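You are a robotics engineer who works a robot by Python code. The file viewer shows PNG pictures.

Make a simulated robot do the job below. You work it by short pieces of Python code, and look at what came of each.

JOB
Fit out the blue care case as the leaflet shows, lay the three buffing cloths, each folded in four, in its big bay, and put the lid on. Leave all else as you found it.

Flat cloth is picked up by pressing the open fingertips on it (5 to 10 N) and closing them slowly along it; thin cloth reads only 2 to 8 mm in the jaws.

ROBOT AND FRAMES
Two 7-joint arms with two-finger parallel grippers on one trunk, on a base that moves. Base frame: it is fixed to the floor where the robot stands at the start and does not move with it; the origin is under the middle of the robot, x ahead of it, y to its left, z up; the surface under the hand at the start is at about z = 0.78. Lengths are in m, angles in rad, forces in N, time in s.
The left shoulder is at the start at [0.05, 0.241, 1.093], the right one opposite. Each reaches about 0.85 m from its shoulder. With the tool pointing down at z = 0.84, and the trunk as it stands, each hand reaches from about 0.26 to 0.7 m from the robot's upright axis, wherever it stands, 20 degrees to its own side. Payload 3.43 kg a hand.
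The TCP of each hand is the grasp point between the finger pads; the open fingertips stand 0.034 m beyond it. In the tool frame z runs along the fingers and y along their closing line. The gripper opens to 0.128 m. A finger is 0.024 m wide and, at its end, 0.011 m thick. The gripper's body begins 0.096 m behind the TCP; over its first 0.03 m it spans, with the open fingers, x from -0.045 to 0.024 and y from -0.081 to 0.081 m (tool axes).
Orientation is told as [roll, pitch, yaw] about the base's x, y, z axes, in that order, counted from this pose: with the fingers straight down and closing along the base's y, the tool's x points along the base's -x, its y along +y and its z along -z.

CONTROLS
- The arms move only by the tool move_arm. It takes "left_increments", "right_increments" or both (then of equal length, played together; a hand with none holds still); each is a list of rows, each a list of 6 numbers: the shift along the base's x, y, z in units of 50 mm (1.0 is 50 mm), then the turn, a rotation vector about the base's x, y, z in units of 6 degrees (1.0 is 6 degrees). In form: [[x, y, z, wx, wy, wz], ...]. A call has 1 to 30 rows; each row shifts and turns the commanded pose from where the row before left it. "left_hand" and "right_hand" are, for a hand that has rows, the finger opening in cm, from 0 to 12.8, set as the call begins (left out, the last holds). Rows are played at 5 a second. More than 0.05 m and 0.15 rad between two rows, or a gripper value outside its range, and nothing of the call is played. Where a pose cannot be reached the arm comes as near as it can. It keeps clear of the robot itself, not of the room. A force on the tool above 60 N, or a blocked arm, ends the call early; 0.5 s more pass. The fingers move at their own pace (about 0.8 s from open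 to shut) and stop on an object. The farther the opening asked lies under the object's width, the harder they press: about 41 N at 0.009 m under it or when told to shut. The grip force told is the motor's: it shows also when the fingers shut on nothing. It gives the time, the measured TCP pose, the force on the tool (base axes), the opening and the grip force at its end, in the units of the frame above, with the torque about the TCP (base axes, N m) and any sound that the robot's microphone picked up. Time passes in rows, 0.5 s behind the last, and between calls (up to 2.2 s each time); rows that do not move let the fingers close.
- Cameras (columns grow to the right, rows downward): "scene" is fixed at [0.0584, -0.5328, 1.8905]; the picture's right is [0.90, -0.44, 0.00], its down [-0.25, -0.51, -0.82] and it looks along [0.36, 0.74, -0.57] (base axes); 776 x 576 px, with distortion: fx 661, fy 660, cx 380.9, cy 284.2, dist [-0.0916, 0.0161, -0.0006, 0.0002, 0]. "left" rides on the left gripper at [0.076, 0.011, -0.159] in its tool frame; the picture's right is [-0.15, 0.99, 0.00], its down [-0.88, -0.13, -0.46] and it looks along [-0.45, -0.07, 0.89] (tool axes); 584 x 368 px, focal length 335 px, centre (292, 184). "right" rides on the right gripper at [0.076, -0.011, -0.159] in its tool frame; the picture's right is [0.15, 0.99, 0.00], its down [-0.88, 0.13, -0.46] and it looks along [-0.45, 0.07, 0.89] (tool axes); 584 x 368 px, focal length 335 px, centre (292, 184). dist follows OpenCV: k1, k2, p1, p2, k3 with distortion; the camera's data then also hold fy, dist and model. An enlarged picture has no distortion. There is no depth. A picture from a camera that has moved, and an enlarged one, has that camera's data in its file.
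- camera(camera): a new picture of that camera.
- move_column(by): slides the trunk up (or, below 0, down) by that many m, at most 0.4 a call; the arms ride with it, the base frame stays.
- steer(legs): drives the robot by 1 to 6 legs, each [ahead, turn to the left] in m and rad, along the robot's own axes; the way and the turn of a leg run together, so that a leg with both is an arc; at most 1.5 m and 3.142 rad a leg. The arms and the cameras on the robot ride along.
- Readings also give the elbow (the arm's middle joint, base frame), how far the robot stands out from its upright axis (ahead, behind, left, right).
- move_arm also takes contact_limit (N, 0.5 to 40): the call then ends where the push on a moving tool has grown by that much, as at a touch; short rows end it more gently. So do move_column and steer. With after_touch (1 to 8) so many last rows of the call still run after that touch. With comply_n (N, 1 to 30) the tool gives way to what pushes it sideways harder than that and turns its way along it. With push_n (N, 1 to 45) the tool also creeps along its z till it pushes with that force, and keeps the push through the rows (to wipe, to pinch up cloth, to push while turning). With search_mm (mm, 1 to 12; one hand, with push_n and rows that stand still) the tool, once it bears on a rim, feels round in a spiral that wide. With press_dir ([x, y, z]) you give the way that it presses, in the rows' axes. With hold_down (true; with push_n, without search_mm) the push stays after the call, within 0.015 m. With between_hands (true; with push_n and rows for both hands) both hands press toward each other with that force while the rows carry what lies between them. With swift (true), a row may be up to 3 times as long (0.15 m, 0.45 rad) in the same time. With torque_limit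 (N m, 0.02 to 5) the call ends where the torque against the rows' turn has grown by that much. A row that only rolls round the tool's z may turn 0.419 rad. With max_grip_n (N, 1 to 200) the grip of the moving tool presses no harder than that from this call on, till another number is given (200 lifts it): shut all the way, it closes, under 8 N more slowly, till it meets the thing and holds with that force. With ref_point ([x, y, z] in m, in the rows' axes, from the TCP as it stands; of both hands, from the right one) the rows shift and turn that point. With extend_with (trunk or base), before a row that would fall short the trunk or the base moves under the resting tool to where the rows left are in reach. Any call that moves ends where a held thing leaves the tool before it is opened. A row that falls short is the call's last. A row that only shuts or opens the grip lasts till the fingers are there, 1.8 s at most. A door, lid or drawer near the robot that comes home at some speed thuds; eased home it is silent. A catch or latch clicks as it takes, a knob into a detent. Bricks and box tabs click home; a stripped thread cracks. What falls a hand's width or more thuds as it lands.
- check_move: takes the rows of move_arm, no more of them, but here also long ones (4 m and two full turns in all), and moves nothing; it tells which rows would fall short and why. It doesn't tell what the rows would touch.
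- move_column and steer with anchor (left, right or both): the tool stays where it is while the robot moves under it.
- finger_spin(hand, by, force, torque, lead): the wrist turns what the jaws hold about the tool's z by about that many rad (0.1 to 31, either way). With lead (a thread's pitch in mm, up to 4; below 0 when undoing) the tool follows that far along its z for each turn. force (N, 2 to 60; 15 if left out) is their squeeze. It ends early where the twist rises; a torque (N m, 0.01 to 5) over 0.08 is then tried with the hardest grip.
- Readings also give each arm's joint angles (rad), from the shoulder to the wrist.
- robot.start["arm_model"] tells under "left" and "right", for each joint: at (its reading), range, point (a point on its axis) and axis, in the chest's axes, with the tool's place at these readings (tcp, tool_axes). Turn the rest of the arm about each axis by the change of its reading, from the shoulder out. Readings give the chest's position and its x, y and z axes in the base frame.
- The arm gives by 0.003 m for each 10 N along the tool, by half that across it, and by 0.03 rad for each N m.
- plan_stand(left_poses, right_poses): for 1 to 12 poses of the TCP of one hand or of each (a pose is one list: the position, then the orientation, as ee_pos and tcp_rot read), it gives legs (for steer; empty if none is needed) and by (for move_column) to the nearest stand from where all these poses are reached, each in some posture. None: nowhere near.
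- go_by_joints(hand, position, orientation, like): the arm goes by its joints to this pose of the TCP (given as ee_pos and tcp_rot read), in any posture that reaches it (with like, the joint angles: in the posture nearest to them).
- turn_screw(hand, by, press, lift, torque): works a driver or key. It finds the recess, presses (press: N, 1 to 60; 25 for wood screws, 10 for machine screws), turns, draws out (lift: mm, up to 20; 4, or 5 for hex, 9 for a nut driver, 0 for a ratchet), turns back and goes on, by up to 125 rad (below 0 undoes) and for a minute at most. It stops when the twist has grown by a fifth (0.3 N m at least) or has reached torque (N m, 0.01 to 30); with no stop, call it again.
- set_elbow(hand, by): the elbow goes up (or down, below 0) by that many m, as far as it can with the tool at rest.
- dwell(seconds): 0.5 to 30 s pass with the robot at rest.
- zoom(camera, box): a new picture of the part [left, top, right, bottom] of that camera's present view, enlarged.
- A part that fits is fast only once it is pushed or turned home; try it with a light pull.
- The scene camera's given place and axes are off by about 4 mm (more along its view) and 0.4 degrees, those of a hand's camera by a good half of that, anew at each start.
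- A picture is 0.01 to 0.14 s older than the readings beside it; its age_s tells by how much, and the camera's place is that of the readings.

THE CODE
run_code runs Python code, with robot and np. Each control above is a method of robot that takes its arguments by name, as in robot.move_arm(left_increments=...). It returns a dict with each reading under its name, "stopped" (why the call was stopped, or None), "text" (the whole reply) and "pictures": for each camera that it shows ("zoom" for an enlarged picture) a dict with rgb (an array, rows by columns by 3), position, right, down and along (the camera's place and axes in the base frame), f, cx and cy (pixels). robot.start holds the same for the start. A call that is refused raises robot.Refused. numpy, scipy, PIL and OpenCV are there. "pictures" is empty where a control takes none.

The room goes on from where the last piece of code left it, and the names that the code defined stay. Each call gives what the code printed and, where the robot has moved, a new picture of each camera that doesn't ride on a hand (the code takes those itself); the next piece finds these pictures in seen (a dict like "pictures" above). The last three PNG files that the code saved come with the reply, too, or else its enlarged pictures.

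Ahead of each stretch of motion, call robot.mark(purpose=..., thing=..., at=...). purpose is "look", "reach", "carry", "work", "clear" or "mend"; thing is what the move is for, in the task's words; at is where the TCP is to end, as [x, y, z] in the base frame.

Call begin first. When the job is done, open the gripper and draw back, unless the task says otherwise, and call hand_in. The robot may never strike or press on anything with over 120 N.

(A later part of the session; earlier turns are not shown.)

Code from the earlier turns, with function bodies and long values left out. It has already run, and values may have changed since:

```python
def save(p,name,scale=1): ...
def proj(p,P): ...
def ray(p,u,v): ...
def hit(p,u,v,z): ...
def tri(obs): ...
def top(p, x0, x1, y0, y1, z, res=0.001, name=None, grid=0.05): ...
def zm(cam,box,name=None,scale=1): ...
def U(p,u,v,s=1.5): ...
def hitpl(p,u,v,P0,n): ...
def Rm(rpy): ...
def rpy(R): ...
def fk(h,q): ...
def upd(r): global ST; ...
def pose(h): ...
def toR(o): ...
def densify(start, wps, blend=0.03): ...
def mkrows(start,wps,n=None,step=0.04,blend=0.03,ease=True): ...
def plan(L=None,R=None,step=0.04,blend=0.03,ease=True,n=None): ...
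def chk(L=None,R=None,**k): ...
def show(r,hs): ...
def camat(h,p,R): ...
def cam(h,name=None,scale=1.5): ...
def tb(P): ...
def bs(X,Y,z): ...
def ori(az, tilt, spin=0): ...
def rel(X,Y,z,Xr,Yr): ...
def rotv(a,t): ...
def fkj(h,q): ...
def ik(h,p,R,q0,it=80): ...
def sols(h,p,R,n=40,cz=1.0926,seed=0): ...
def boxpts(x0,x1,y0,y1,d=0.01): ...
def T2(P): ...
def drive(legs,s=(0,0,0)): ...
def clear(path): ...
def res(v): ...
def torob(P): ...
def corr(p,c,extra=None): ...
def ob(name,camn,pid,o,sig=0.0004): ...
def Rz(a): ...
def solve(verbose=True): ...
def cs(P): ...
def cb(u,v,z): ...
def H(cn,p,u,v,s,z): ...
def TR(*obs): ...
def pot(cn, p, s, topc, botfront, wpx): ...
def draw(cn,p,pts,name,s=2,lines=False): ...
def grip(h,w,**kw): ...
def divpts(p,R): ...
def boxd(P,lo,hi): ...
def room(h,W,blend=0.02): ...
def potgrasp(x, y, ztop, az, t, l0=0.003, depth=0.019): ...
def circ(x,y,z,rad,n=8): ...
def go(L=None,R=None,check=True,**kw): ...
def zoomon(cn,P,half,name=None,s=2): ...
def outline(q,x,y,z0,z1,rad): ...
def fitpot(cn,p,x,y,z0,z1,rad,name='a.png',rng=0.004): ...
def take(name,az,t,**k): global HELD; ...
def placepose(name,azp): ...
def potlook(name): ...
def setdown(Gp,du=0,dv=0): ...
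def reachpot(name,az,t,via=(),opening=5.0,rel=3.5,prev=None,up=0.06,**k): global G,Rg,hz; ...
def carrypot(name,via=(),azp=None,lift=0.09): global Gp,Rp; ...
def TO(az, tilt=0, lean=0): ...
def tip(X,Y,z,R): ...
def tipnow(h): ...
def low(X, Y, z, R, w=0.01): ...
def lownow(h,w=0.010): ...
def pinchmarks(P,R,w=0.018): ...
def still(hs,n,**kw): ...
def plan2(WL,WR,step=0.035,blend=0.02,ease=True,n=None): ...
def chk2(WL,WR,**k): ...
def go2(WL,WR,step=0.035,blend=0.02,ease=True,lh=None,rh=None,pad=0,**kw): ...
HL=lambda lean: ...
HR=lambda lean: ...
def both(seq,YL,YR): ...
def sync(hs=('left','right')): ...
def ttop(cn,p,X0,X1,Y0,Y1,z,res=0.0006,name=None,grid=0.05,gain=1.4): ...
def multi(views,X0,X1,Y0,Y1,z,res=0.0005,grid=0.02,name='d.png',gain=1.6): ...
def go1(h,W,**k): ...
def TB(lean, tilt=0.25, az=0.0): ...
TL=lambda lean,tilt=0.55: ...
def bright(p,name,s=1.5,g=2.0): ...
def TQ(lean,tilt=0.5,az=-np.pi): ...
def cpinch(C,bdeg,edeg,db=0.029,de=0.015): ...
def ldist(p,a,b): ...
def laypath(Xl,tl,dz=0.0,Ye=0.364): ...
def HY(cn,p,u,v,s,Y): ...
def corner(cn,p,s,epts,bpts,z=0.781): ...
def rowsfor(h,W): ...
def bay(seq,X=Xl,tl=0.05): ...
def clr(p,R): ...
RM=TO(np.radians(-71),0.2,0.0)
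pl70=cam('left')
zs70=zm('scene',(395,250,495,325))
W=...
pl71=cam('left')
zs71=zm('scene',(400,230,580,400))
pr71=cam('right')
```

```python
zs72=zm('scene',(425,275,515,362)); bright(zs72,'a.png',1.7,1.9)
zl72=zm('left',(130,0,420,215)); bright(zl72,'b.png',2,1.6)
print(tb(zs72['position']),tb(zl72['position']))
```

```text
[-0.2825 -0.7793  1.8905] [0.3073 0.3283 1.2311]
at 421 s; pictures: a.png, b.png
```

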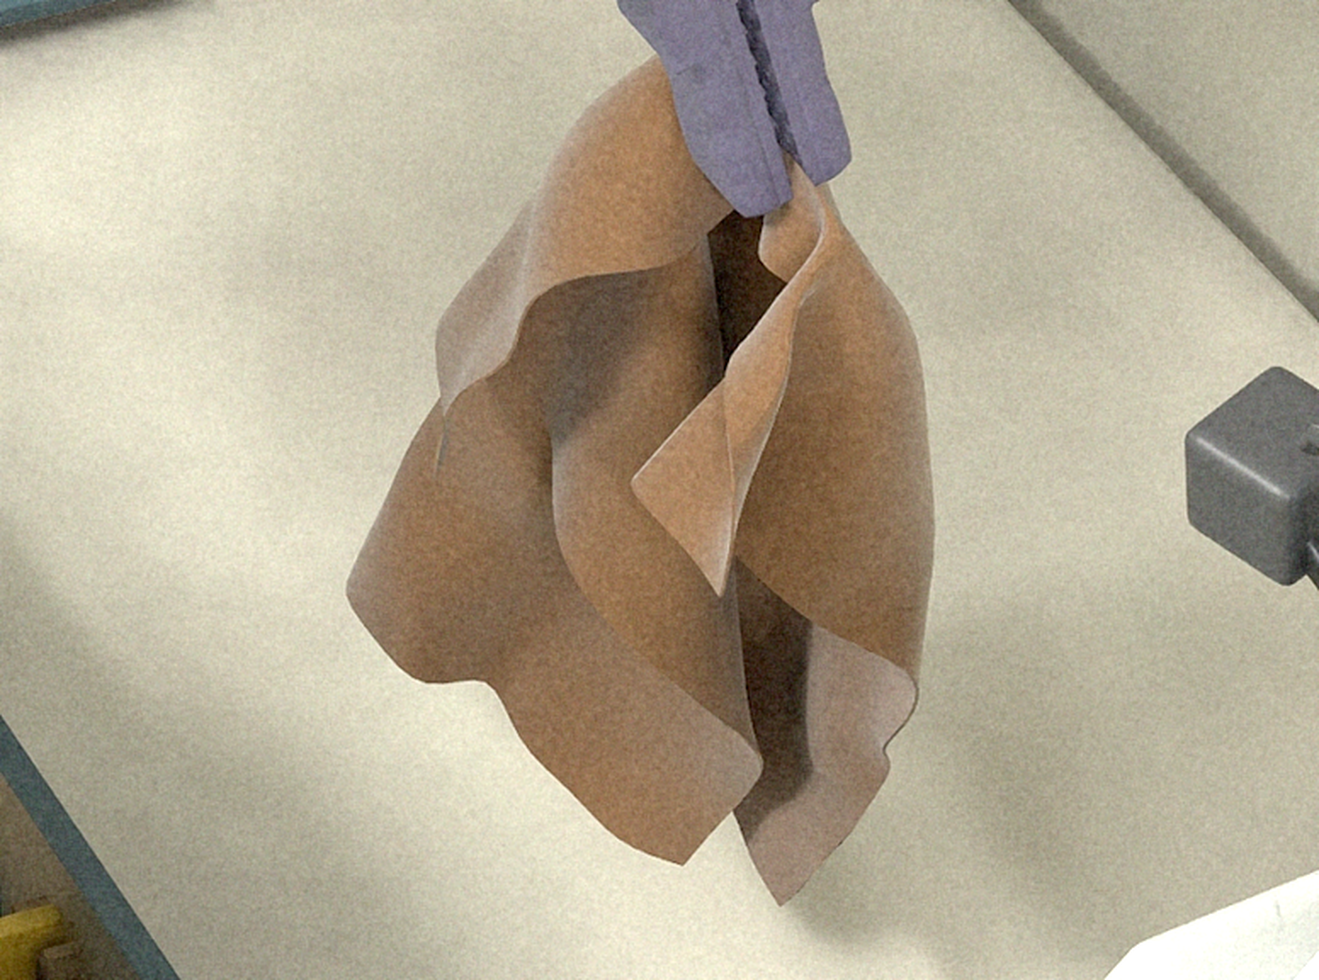

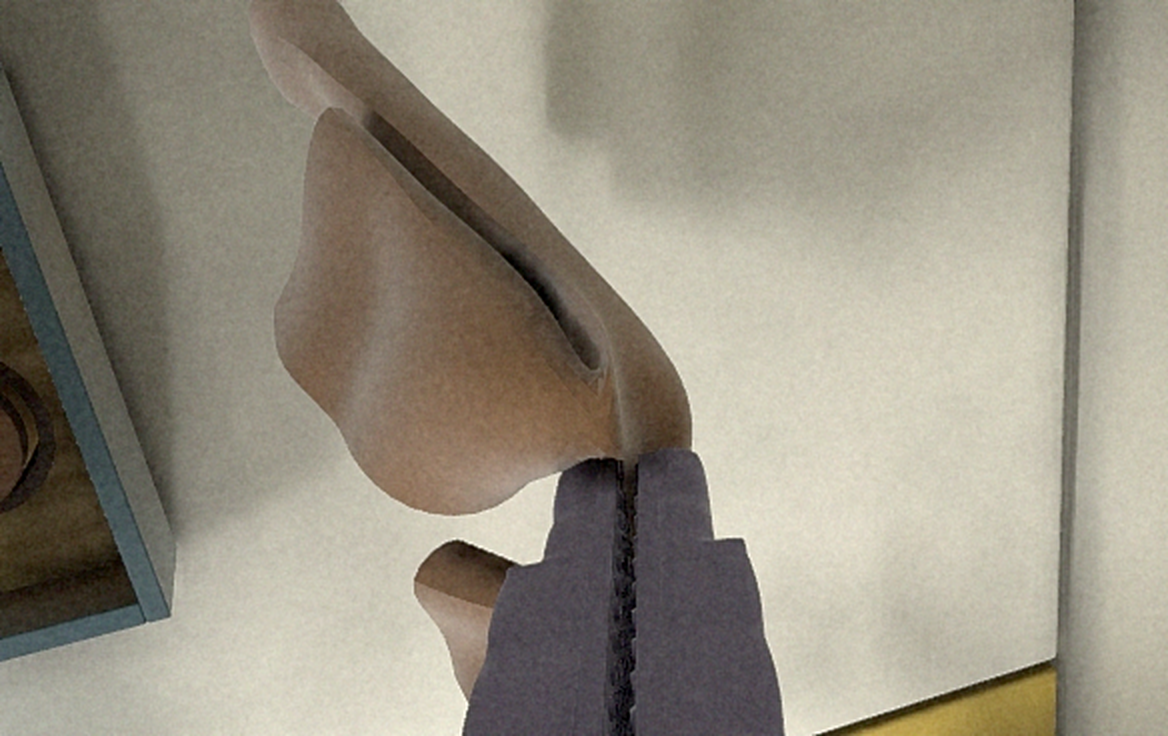

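```python
T0=tipnow('left')
for n,(u,v) in dict(D=(683,863),C=(781,905),fl=(348,590),fr=(917,690),mid=(762,765)).items():
    print(n)
    for z in (0.81,0.82,0.83,0.85,0.87,0.89):
        P=tb(H('scene',zs72,u,v,1.7,z)); print('   ',np.round(P,3),round(float(np.linalg.norm(P-T0)),3))
W=[tip(X,Y,z,TO(-np.pi/2,tl,le)) for X,Y,z,tl,le in [(0.372,0.25,1.015,0.0,0.4),(0.415,0.255,0.975,0.03,0.5),(0.475,0.262,0.915,0.08,0.6),(0.525,0.268,0.85,0.12,0.66),(0.545,0.27,0.82,0.14,0.68)]]
print(chk(L=W),room('left',W))
```

```text
D
    [0.388 0.305 0.81 ] 0.243
    [0.382 0.295 0.82 ] 0.23
    [0.376 0.285 0.83 ] 0.218
    [0.363 0.265 0.85 ] 0.195
    [0.351 0.245 0.87 ] 0.175
    [0.338 0.225 0.89 ] 0.159
C
    [0.401 0.284 0.81 ] 0.241
    [0.395 0.275 0.82 ] 0.229
    [0.389 0.265 0.83 ] 0.217
    [0.376 0.245 0.85 ] 0.196
    [0.363 0.225 0.87 ] 0.177
    [0.351 0.206 0.89 ] 0.162
fl
    [0.361 0.42  0.81 ] 0.29
    [0.355 0.409 0.82 ] 0.275
    [0.349 0.398 0.83 ] 0.261
    [0.338 0.376 0.85 ] 0.233
    [0.326 0.354 0.87 ] 0.206
    [0.314 0.331 0.89 ] 0.181
fr
    [0.466 0.339 0.81 ] 0.273
    [0.459 0.328 0.82 ] 0.258
    [0.453 0.318 0.83 ] 0.244
    [0.439 0.297 0.85 ] 0.215
    [0.425 0.277 0.87 ] 0.188
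    [0.411 0.256 0.89 ] 0.163
mid
    [0.421 0.328 0.81 ] 0.255
    [0.414 0.318 0.82 ] 0.241
    [0.408 0.308 0.83 ] 0.227
    [0.395 0.287 0.85 ] 0.201
    [0.382 0.267 0.87 ] 0.177
    [0.369 0.246 0.89 ] 0.155
every row is in reach {'shelf': 0.038}
at 421 s; pictures: scene
```

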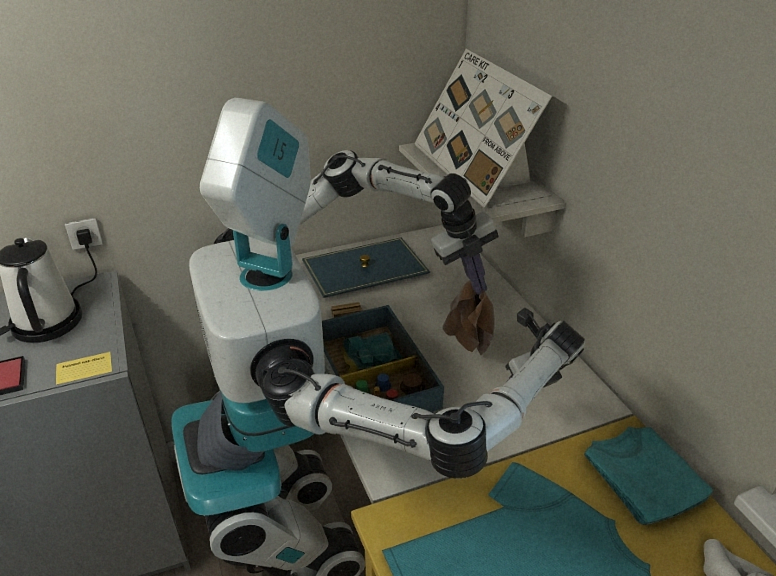

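```python
AZ=np.radians(-128)
W=[tip(0.335,0.24,1.028,TO(AZ,0.0,0.33))]
W2=[tip(X,Y,z,TO(AZ,tl,le)) for X,Y,z,tl,le in [(0.352,0.24,1.0,0.0,0.42),(0.40,0.245,0.965,0.03,0.5),(0.465,0.25,0.91,0.08,0.6),(0.525,0.255,0.845,0.12,0.68),(0.55,0.257,0.815,0.14,0.72)]]
print(chk(L=W+W2),room('left',W+W2))
robot.mark(purpose='work',thing='brown buffing cloth',at=list(map(float,W2[-1][0])))
r=go(L=W,step=0.025)
zs73=zm('scene',(410,280,520,385)); bright(zs73,'a.png',1.6,1.9)
pl73=cam('left'); bright(pl73,'b.png',1.8,1.3)
```

```text
every row is in reach {'shelf': 0.019}
t=423.5 stop=None
 l p=[0.7506, 0.4305, 1.0549] o=[0.272, 0.201, -2.293] F=[-0.8, 3.5, -0.4] T=[-0.44, -0.16, -0.03] w=0.002 g=24.8 el=[0.603, 0.728, 1.238] q=[2.05, 0.06, -1.6, 1.35, 1.72, -1.58, -0.95] 
  chest [0.259, 0.5156, 1.0941] ["left joints allow a turn about the tool's z of: [1.92, -4.014]", 'stops so far: 1']
at 424 s; pictures: scene, a.png, b.png
```

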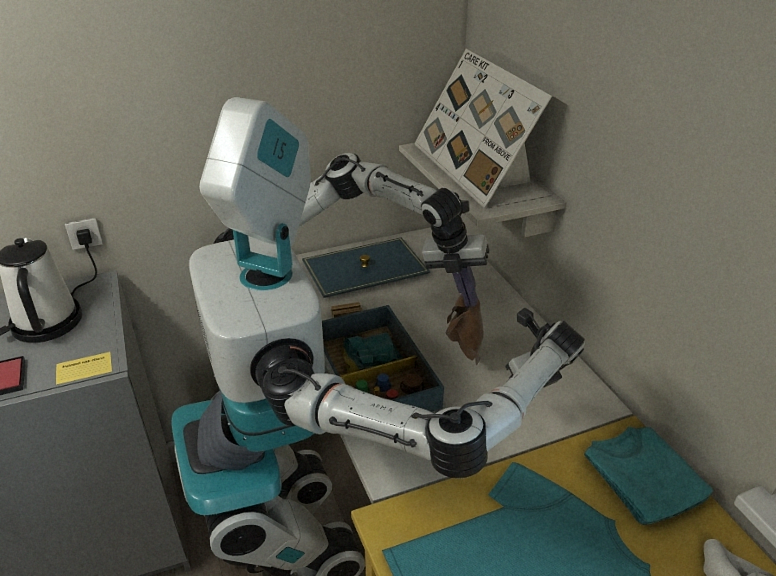

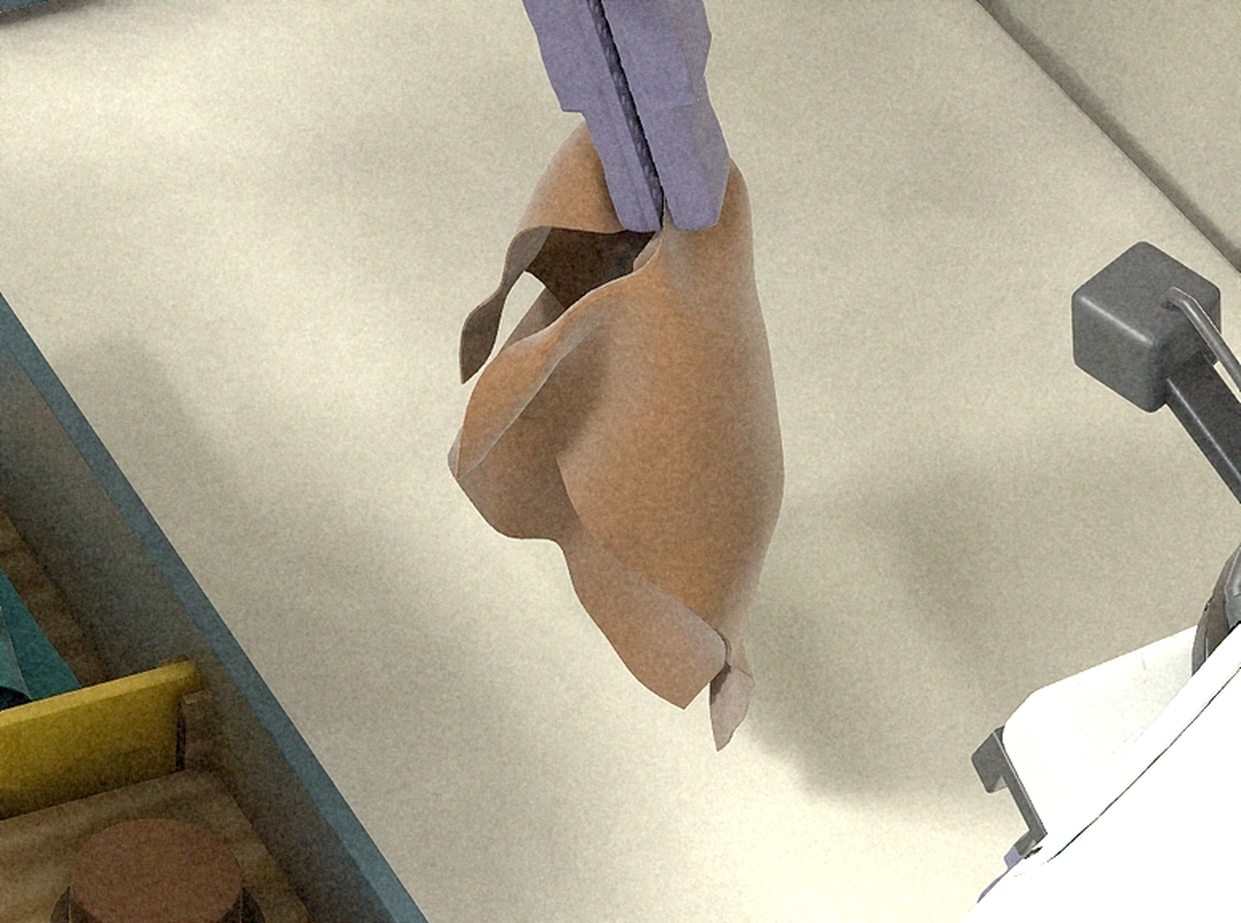

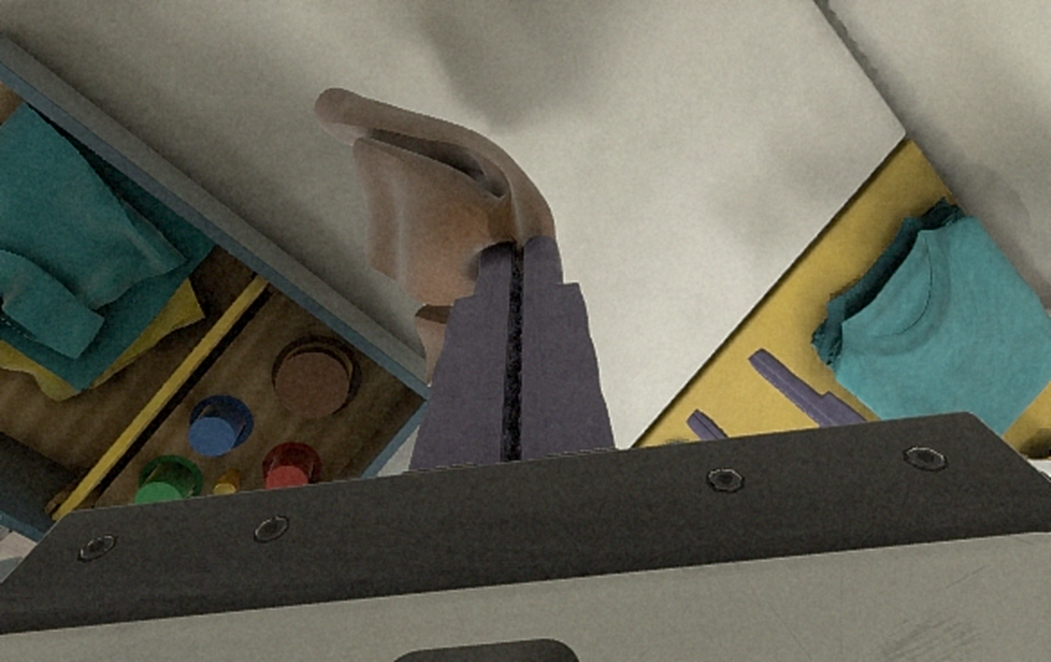

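```python
W2=[tip(X,Y,z,TO(AZ,tl,le)) for X,Y,z,tl,le in [(0.362,0.243,1.008,0.0,0.36),(0.41,0.25,0.972,0.03,0.46),(0.47,0.258,0.915,0.08,0.58),(0.528,0.264,0.85,0.12,0.68),(0.555,0.266,0.822,0.14,0.72)]]
robot.mark(purpose='work',thing='brown buffing cloth',at=list(map(float,W2[-1][0])))
r=go(L=W2,step=0.02)
zs74=zm('scene',(440,290,570,400)); bright(zs74,'a.png',1.6,1.7)
pl74=cam('left'); bright(pl74,'b.png',1.8,1.3)
pr74=cam('right'); bright(pr74,'c.png',1.8,1.3)
```

```text
t=427.7 stop=None
 l p=[0.9638, 0.442, 0.8445] o=[0.578, 0.3, -2.269] F=[-3.6, 3.0, -1.0] T=[-0.39, -0.62, 0.01] w=0.002 g=24.5 el=[0.635, 0.704, 1.09] q=[1.58, -0.01, -1.84, 0.86, 1.27, -0.89, -1.21] 
  chest [0.2591, 0.5156, 1.0934] ["left joints allow a turn about the tool's z of: [1.745, -4.363]", 'stops so far: 1']
at 428 s; pictures: scene, a.png, b.png, c.png
```

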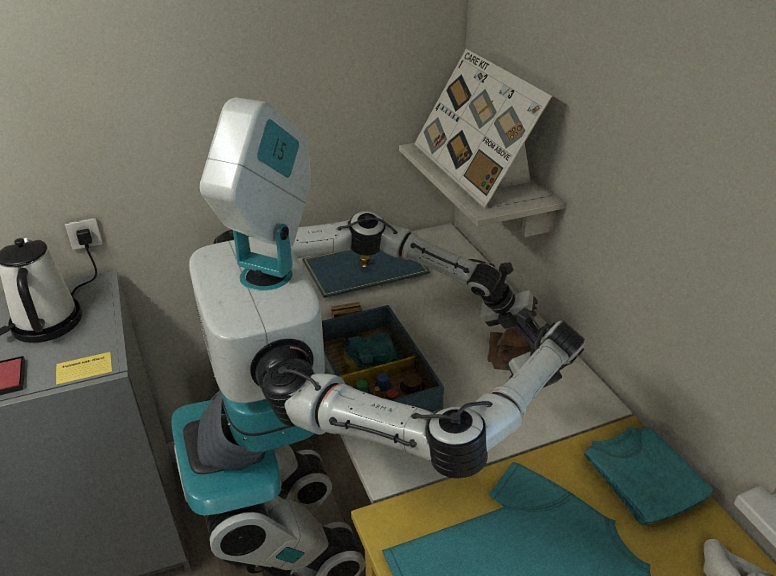

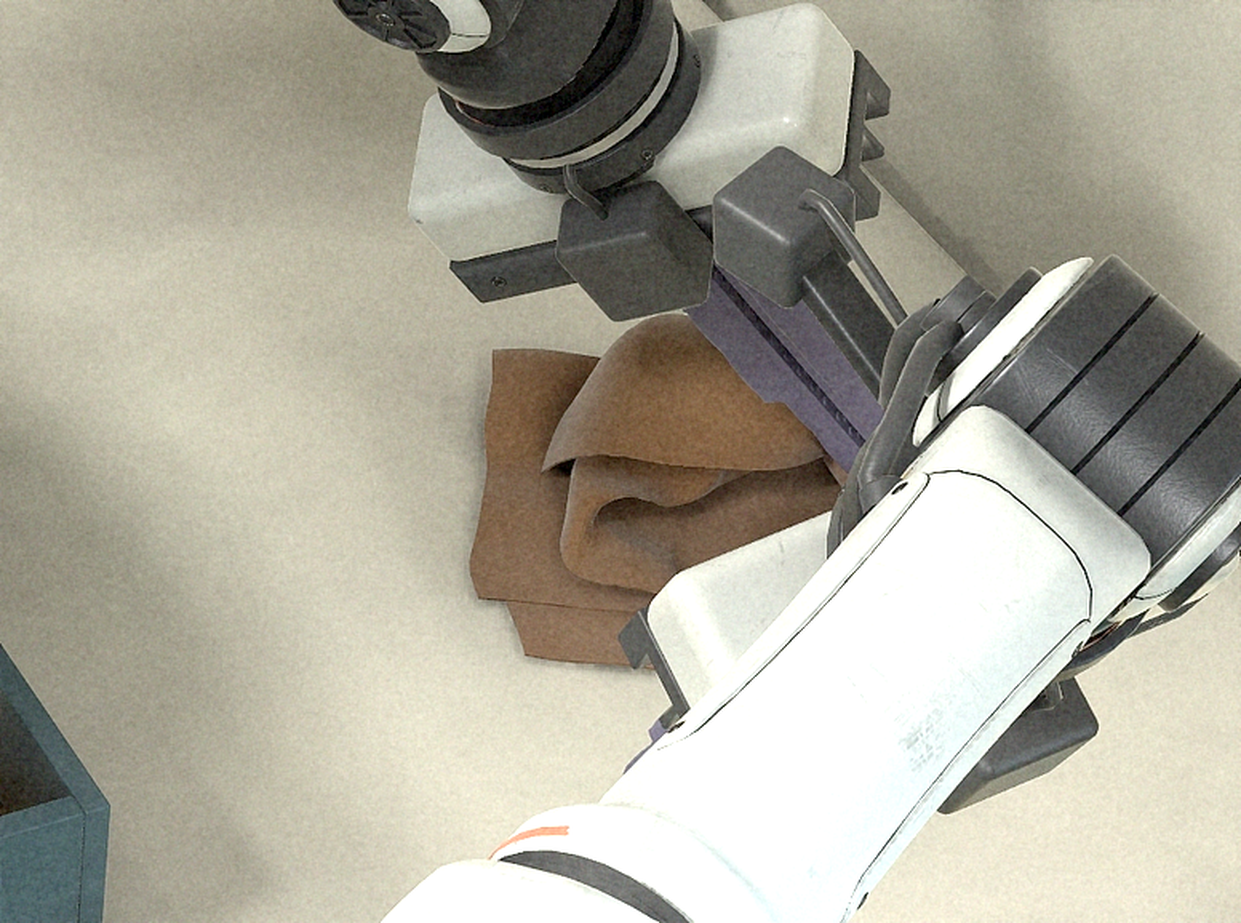

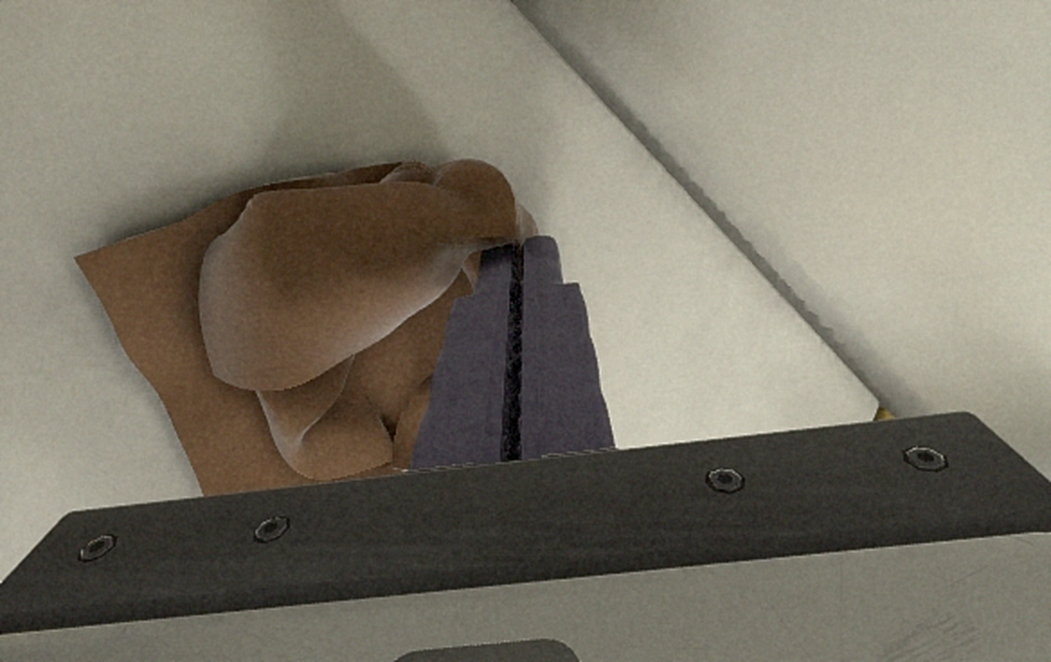

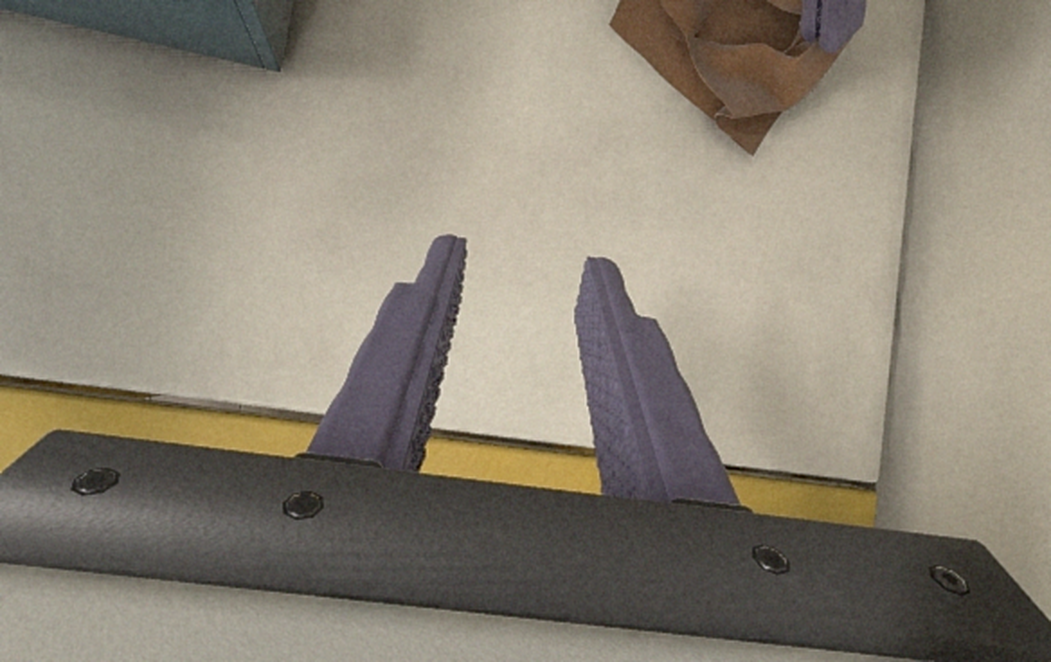

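```python
for u,v in [(493,350),(486,450),(470,570),(478,598),(508,602),(527,657),(650,668),(600,357),(640,612)]: print((u,v),np.round(tb(H('scene',zs74,u,v,1.6,0.781)),3))
zs75=zm('scene',(478,322,538,378)); bright(zs75,'a.png',1.6,2.2)
zl75=zm('left',(20,70,310,290)); bright(zl75,'b.png',2.2,2.0)
zr75=zm('right',(320,0,500,110)); bright(zr75,'c.png',2,1.8)
```

```text
(493, 350) [0.489 0.387 0.781]
(486, 450) [0.462 0.344 0.781]
(470, 570) [0.43  0.296 0.781]
(478, 598) [0.426 0.284 0.781]
(508, 602) [0.433 0.279 0.781]
(527, 657) [0.426 0.255 0.781]
(650, 668) [0.458 0.238 0.781]
(600, 357) [0.519 0.371 0.781]
(640, 612) [0.468 0.26  0.781]
at 428 s; pictures: a.png, b.png, c.png
```

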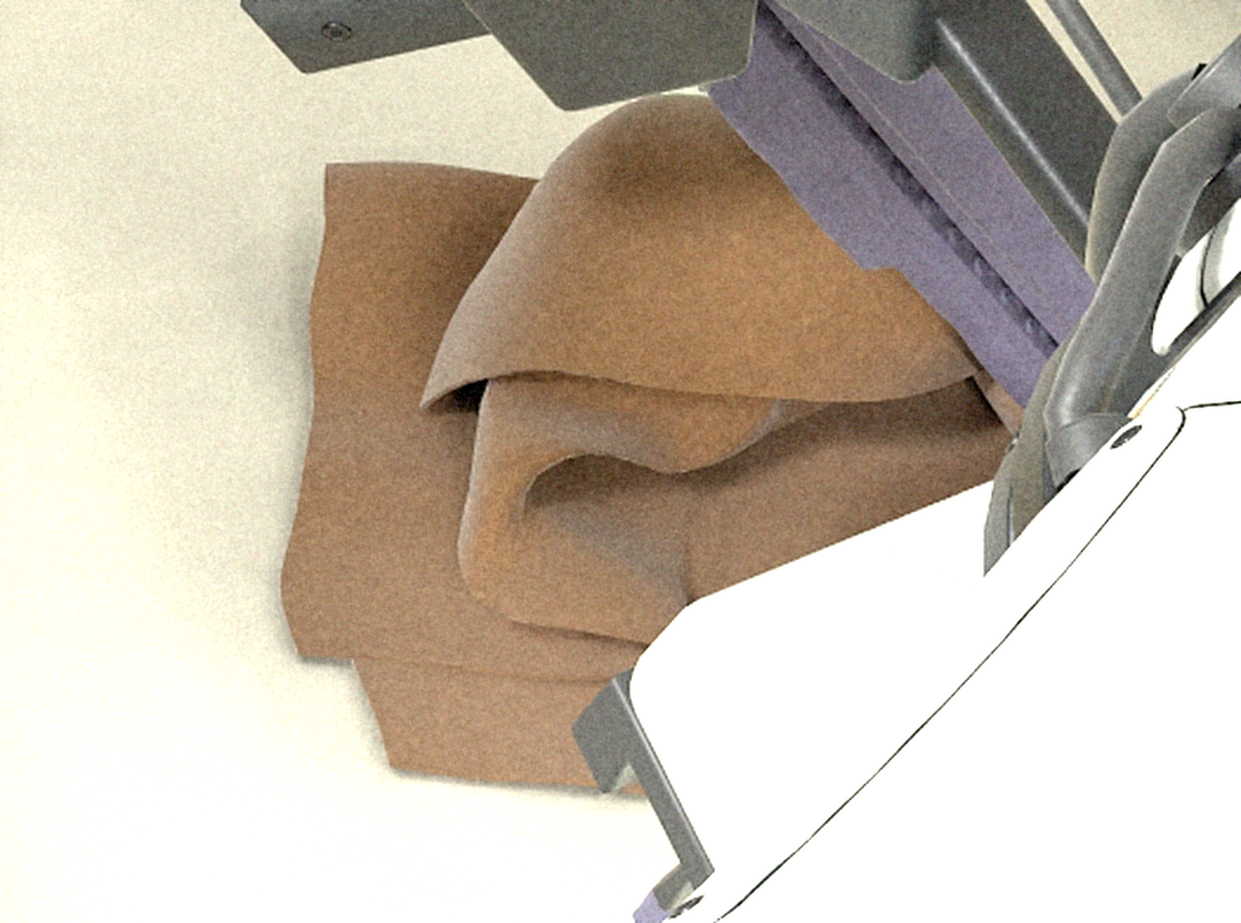

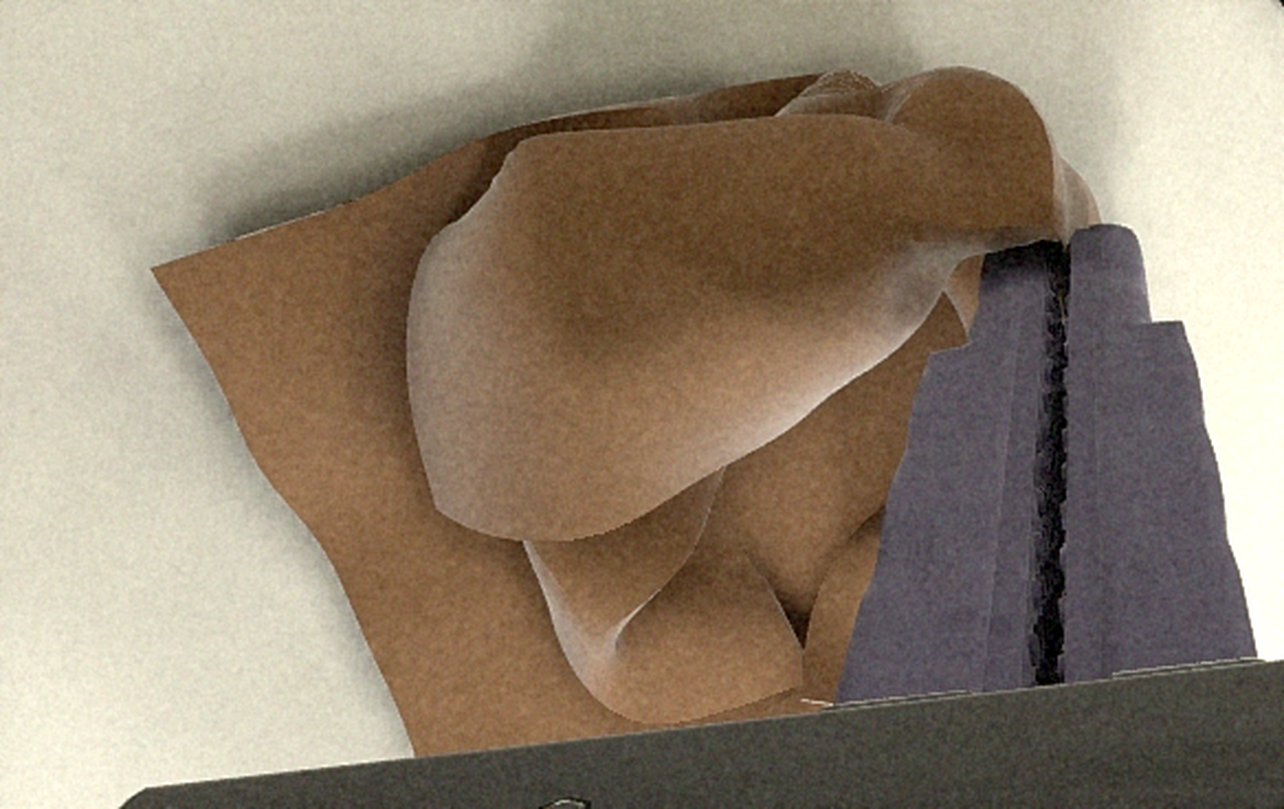

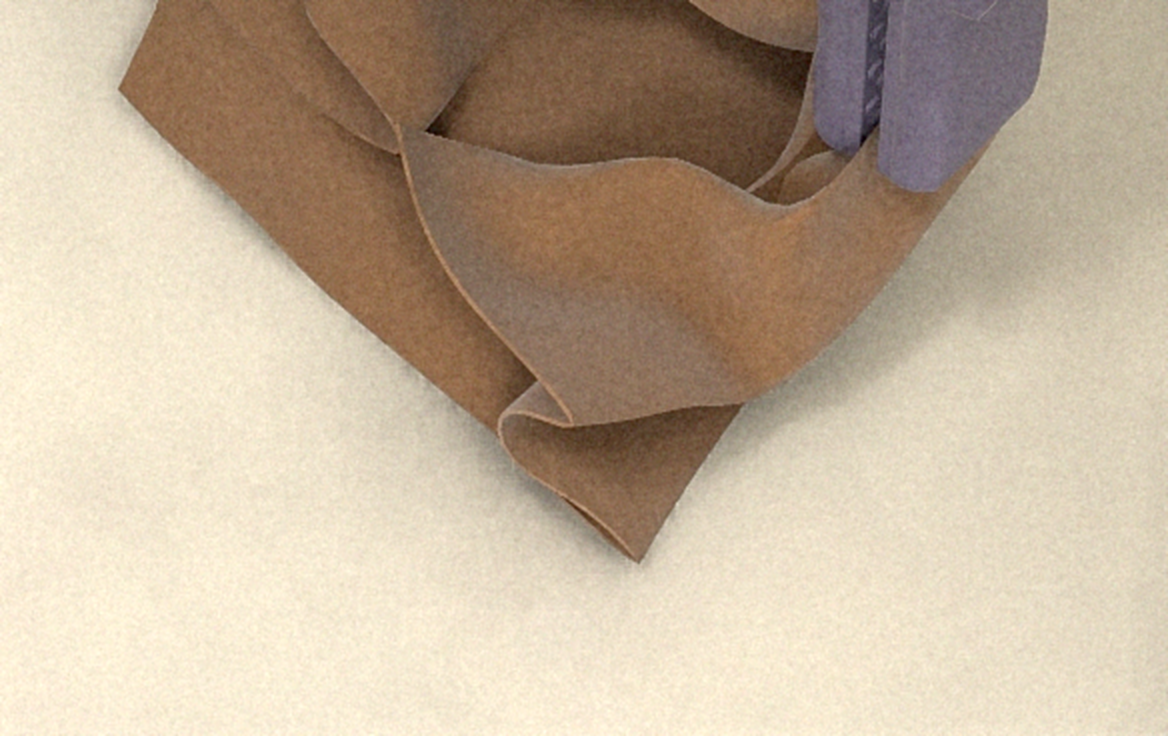

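```python
RD=TO(np.radians(-32),0.3,0.0)
p,R=pose('left'); t=tipnow('left')
W=[tip(0.535,0.27,0.865,TO(np.radians(-122),0.15,0.68)),tip(0.48,0.29,0.885,TO(np.radians(-75),0.28,0.35)),low(0.443,0.305,0.83,RD)]
print(chk(L=W),room('left',W))
robot.mark(purpose='clear',thing='brown buffing cloth',at=list(map(float,W[0][0])))
grip('left',2.6)
robot.mark(purpose='reach',thing='brown buffing cloth',at=list(map(float,low(0.447,0.305,0.785,RD)[0])))
r=go(L=W,lh=4.2,step=0.03)
pl76=cam('left'); bright(pl76,'a.png',2.2,1.4)
zs76=zm('scene',(465,310,555,390)); bright(zs76,'b.png',1.6,1.9)
```

```text
every row is in reach {'shelf': -0.011}
t=428.6 stop=None
 l p=[0.9634, 0.4418, 0.8445] o=[0.579, 0.302, -2.269] F=[-3.1, 3.1, -0.8] T=[-0.4, -0.55, -0.06] w=0.026 g=0.0 el=[0.635, 0.705, 1.09] q=[1.58, -0.01, -1.85, 0.86, 1.27, -0.89, -1.21] 
  chest [0.2591, 0.5156, 1.0934] ["left joints allow a turn about the tool's z of: [1.745, -4.363]", 'stops so far: 1']
Traceback (most recent call last):
  File "code203", line 8, in <module>
    r=go(L=W,lh=4.2,step=0.03)
  File "code43", line 10, in go
    if d and min(d.values())<0.008: raise RuntimeError(('room',h,d))
                                    ^^^^^^^^^^^^^^^^^^^^^^^^^^^^^^^^
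RuntimeError: ('room', 'left', {'shelf': -0.011})
at 429 s; pictures: scene
```

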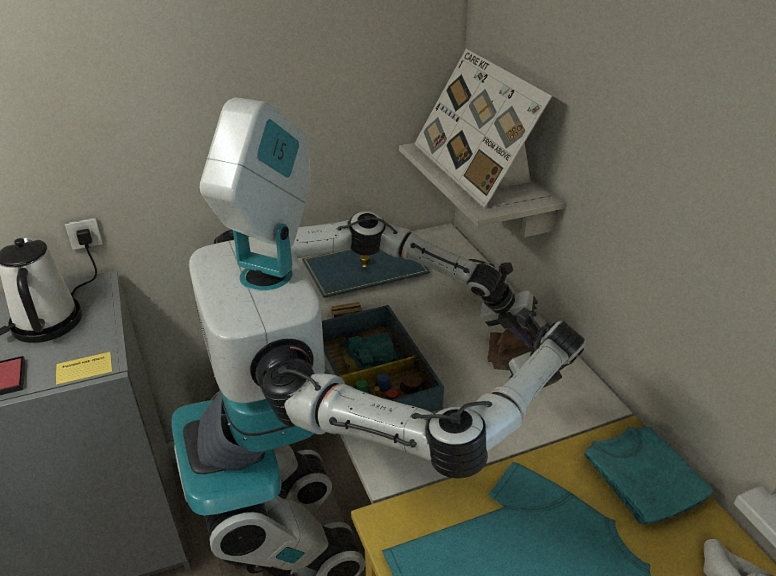

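```python
W=[tip(0.525,0.265,0.862,TO(np.radians(-118),0.12,0.70)),tip(0.47,0.28,0.87,TO(np.radians(-72),0.2,0.40)),low(0.443,0.305,0.83,RD)]
print(chk(L=W),room('left',W))
if min(room('left',W).values())>=0.008:
    robot.mark(purpose='reach',thing='brown buffing cloth',at=list(map(float,low(0.447,0.305,0.785,RD)[0])))
    r=go(L=W,lh=4.2,step=0.03)
    pl76=cam('left'); bright(pl76,'a.png',2.2,1.4)
    zs76=zm('scene',(465,310,555,390)); bright(zs76,'b.png',1.6,1.9)
```

```text
every row is in reach {'shelf': 0.005}
at 429 s; pictures: scene
```

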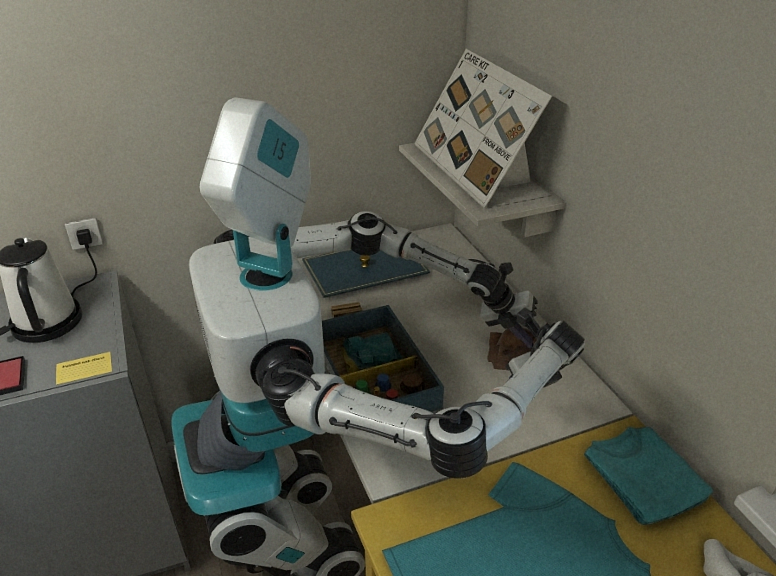

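```python
RD=TO(np.radians(-32),0.34,0.0)
W=[tip(0.52,0.265,0.86,TO(np.radians(-118),0.12,0.70)),tip(0.46,0.28,0.865,TO(np.radians(-72),0.2,0.42)),low(0.432,0.305,0.824,RD)]
print(chk(L=W),room('left',W),[clr(*w) for w in W])
if min(room('left',W).values())>=0.008:
    robot.mark(purpose='reach',thing='brown buffing cloth',at=list(map(float,low(0.447,0.305,0.785,RD)[0])))
    r=go(L=W,lh=4.2,step=0.03)
    pl76=cam('left'); bright(pl76,'a.png',2.2,1.4)
    zs76=zm('scene',(465,310,555,390)); bright(zs76,'b.png',1.6,1.9)
```

```text
every row is in reach {'shelf': 0.02} [0.058, 0.038, 0.02]
t=433.4 stop=None
 l p=[0.8633, 0.4879, 0.8544] o=[0.007, -0.339, -0.646] F=[-1.6, 1.2, 0.0] T=[-0.19, -0.45, 0.2] w=0.042 g=0.2 el=[0.637, 0.786, 1.098] q=[1.59, 0.25, -1.66, 1.24, 1.46, -1.19, 0.45] 
  chest [0.2591, 0.5156, 1.0942] ["left joints allow a turn about the tool's z of: [3.316, -2.618]", 'stops so far: 1']
at 433 s; pictures: scene, a.png, b.png
```

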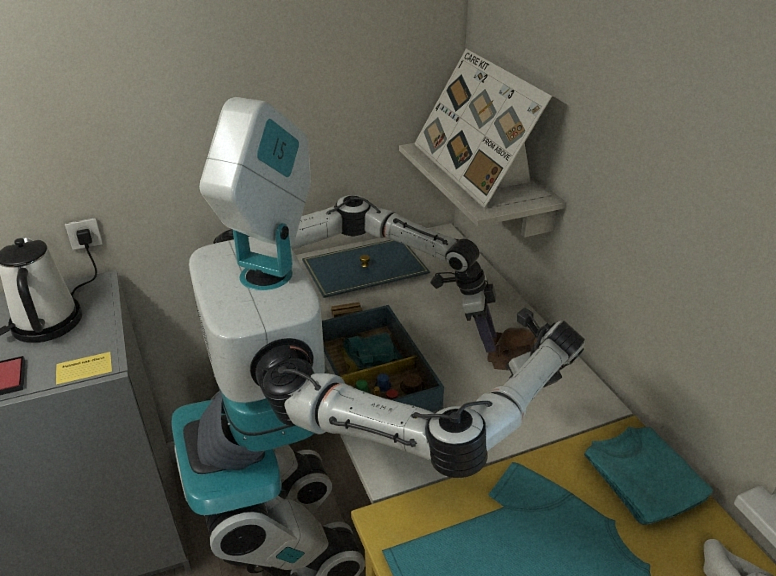

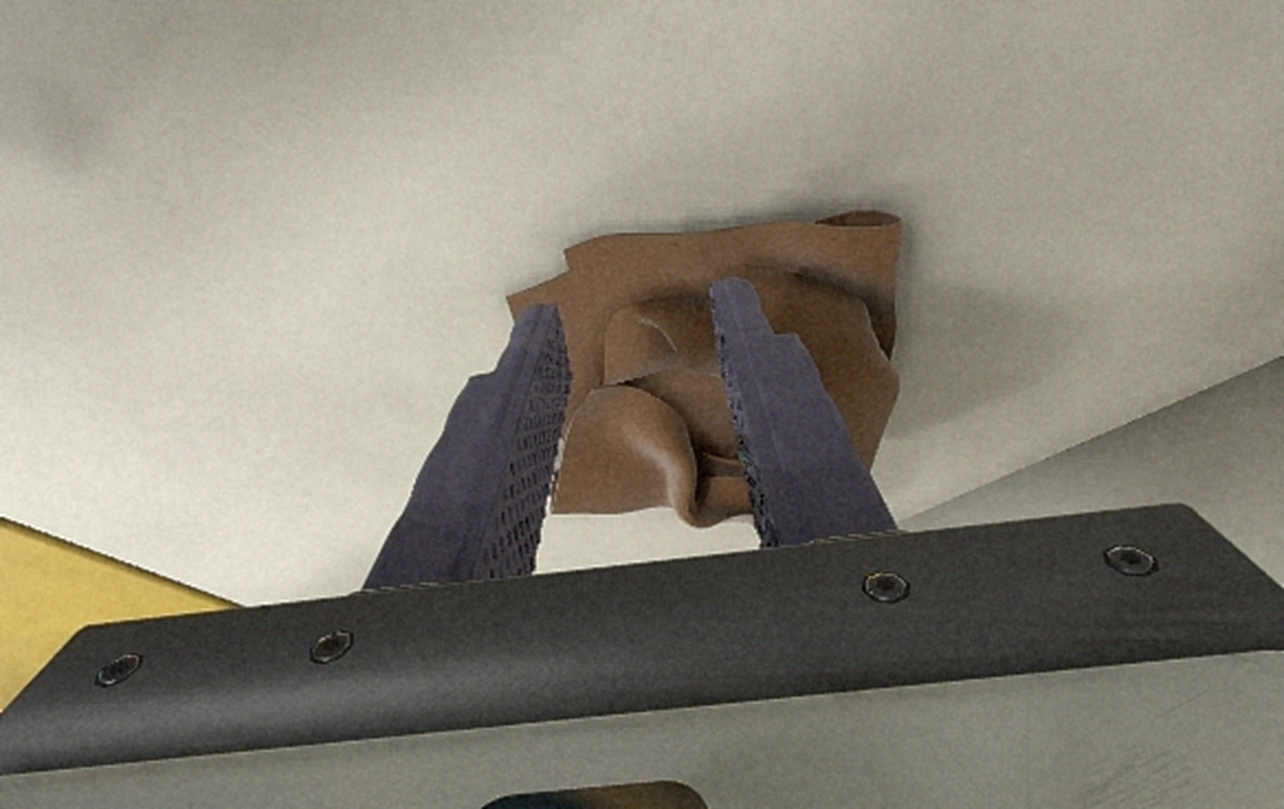

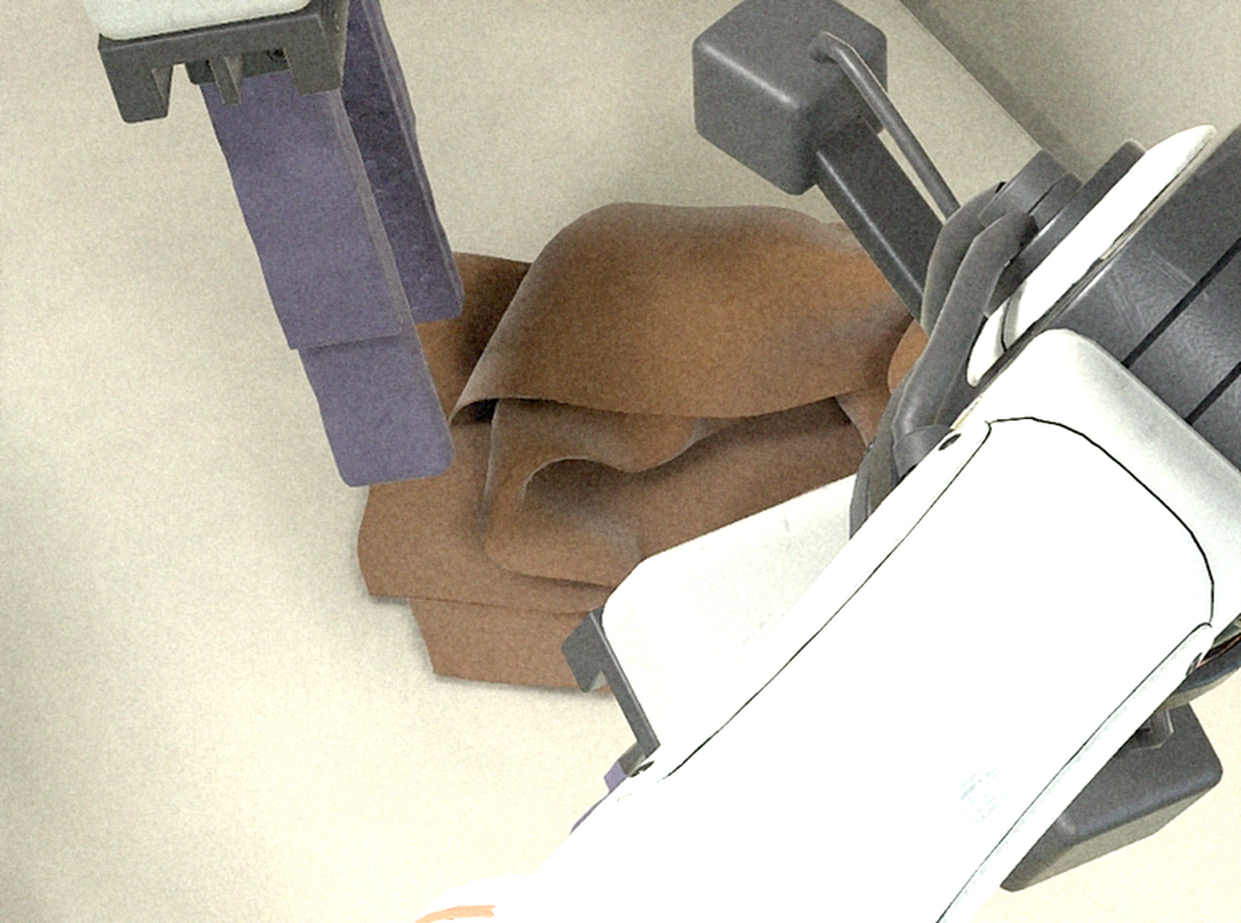

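```python
for u,v in [(564,252),(600,237),(700,232),(815,222),(569,270),(506,298),(610,312),(650,300),(710,290)]: print((u,v),np.round(tb(H('left',pl76,u,v,2.2,0.783)),3))
z=zm('left',(215,85,375,186)); bright(z,'b.png',2.2,2.2)
multi([('left',pl76),('scene',zs76)],0.39,0.56,0.20,0.40,0.783,res=0.0003,grid=0.01,name='a.png',gain=1.9)
```

```text
(564, 252) [0.426 0.285 0.783]
(600, 237) [0.429 0.297 0.783]
(700, 232) [0.449 0.322 0.783]
(815, 222) [0.47  0.351 0.783]
(569, 270) [0.432 0.281 0.783]
(506, 298) [0.426 0.258 0.783]
(610, 312) [0.454 0.28  0.783]
(650, 300) [0.459 0.293 0.783]
(710, 290) [0.469 0.311 0.783]
at 433 s; pictures: b.png, a.png
```

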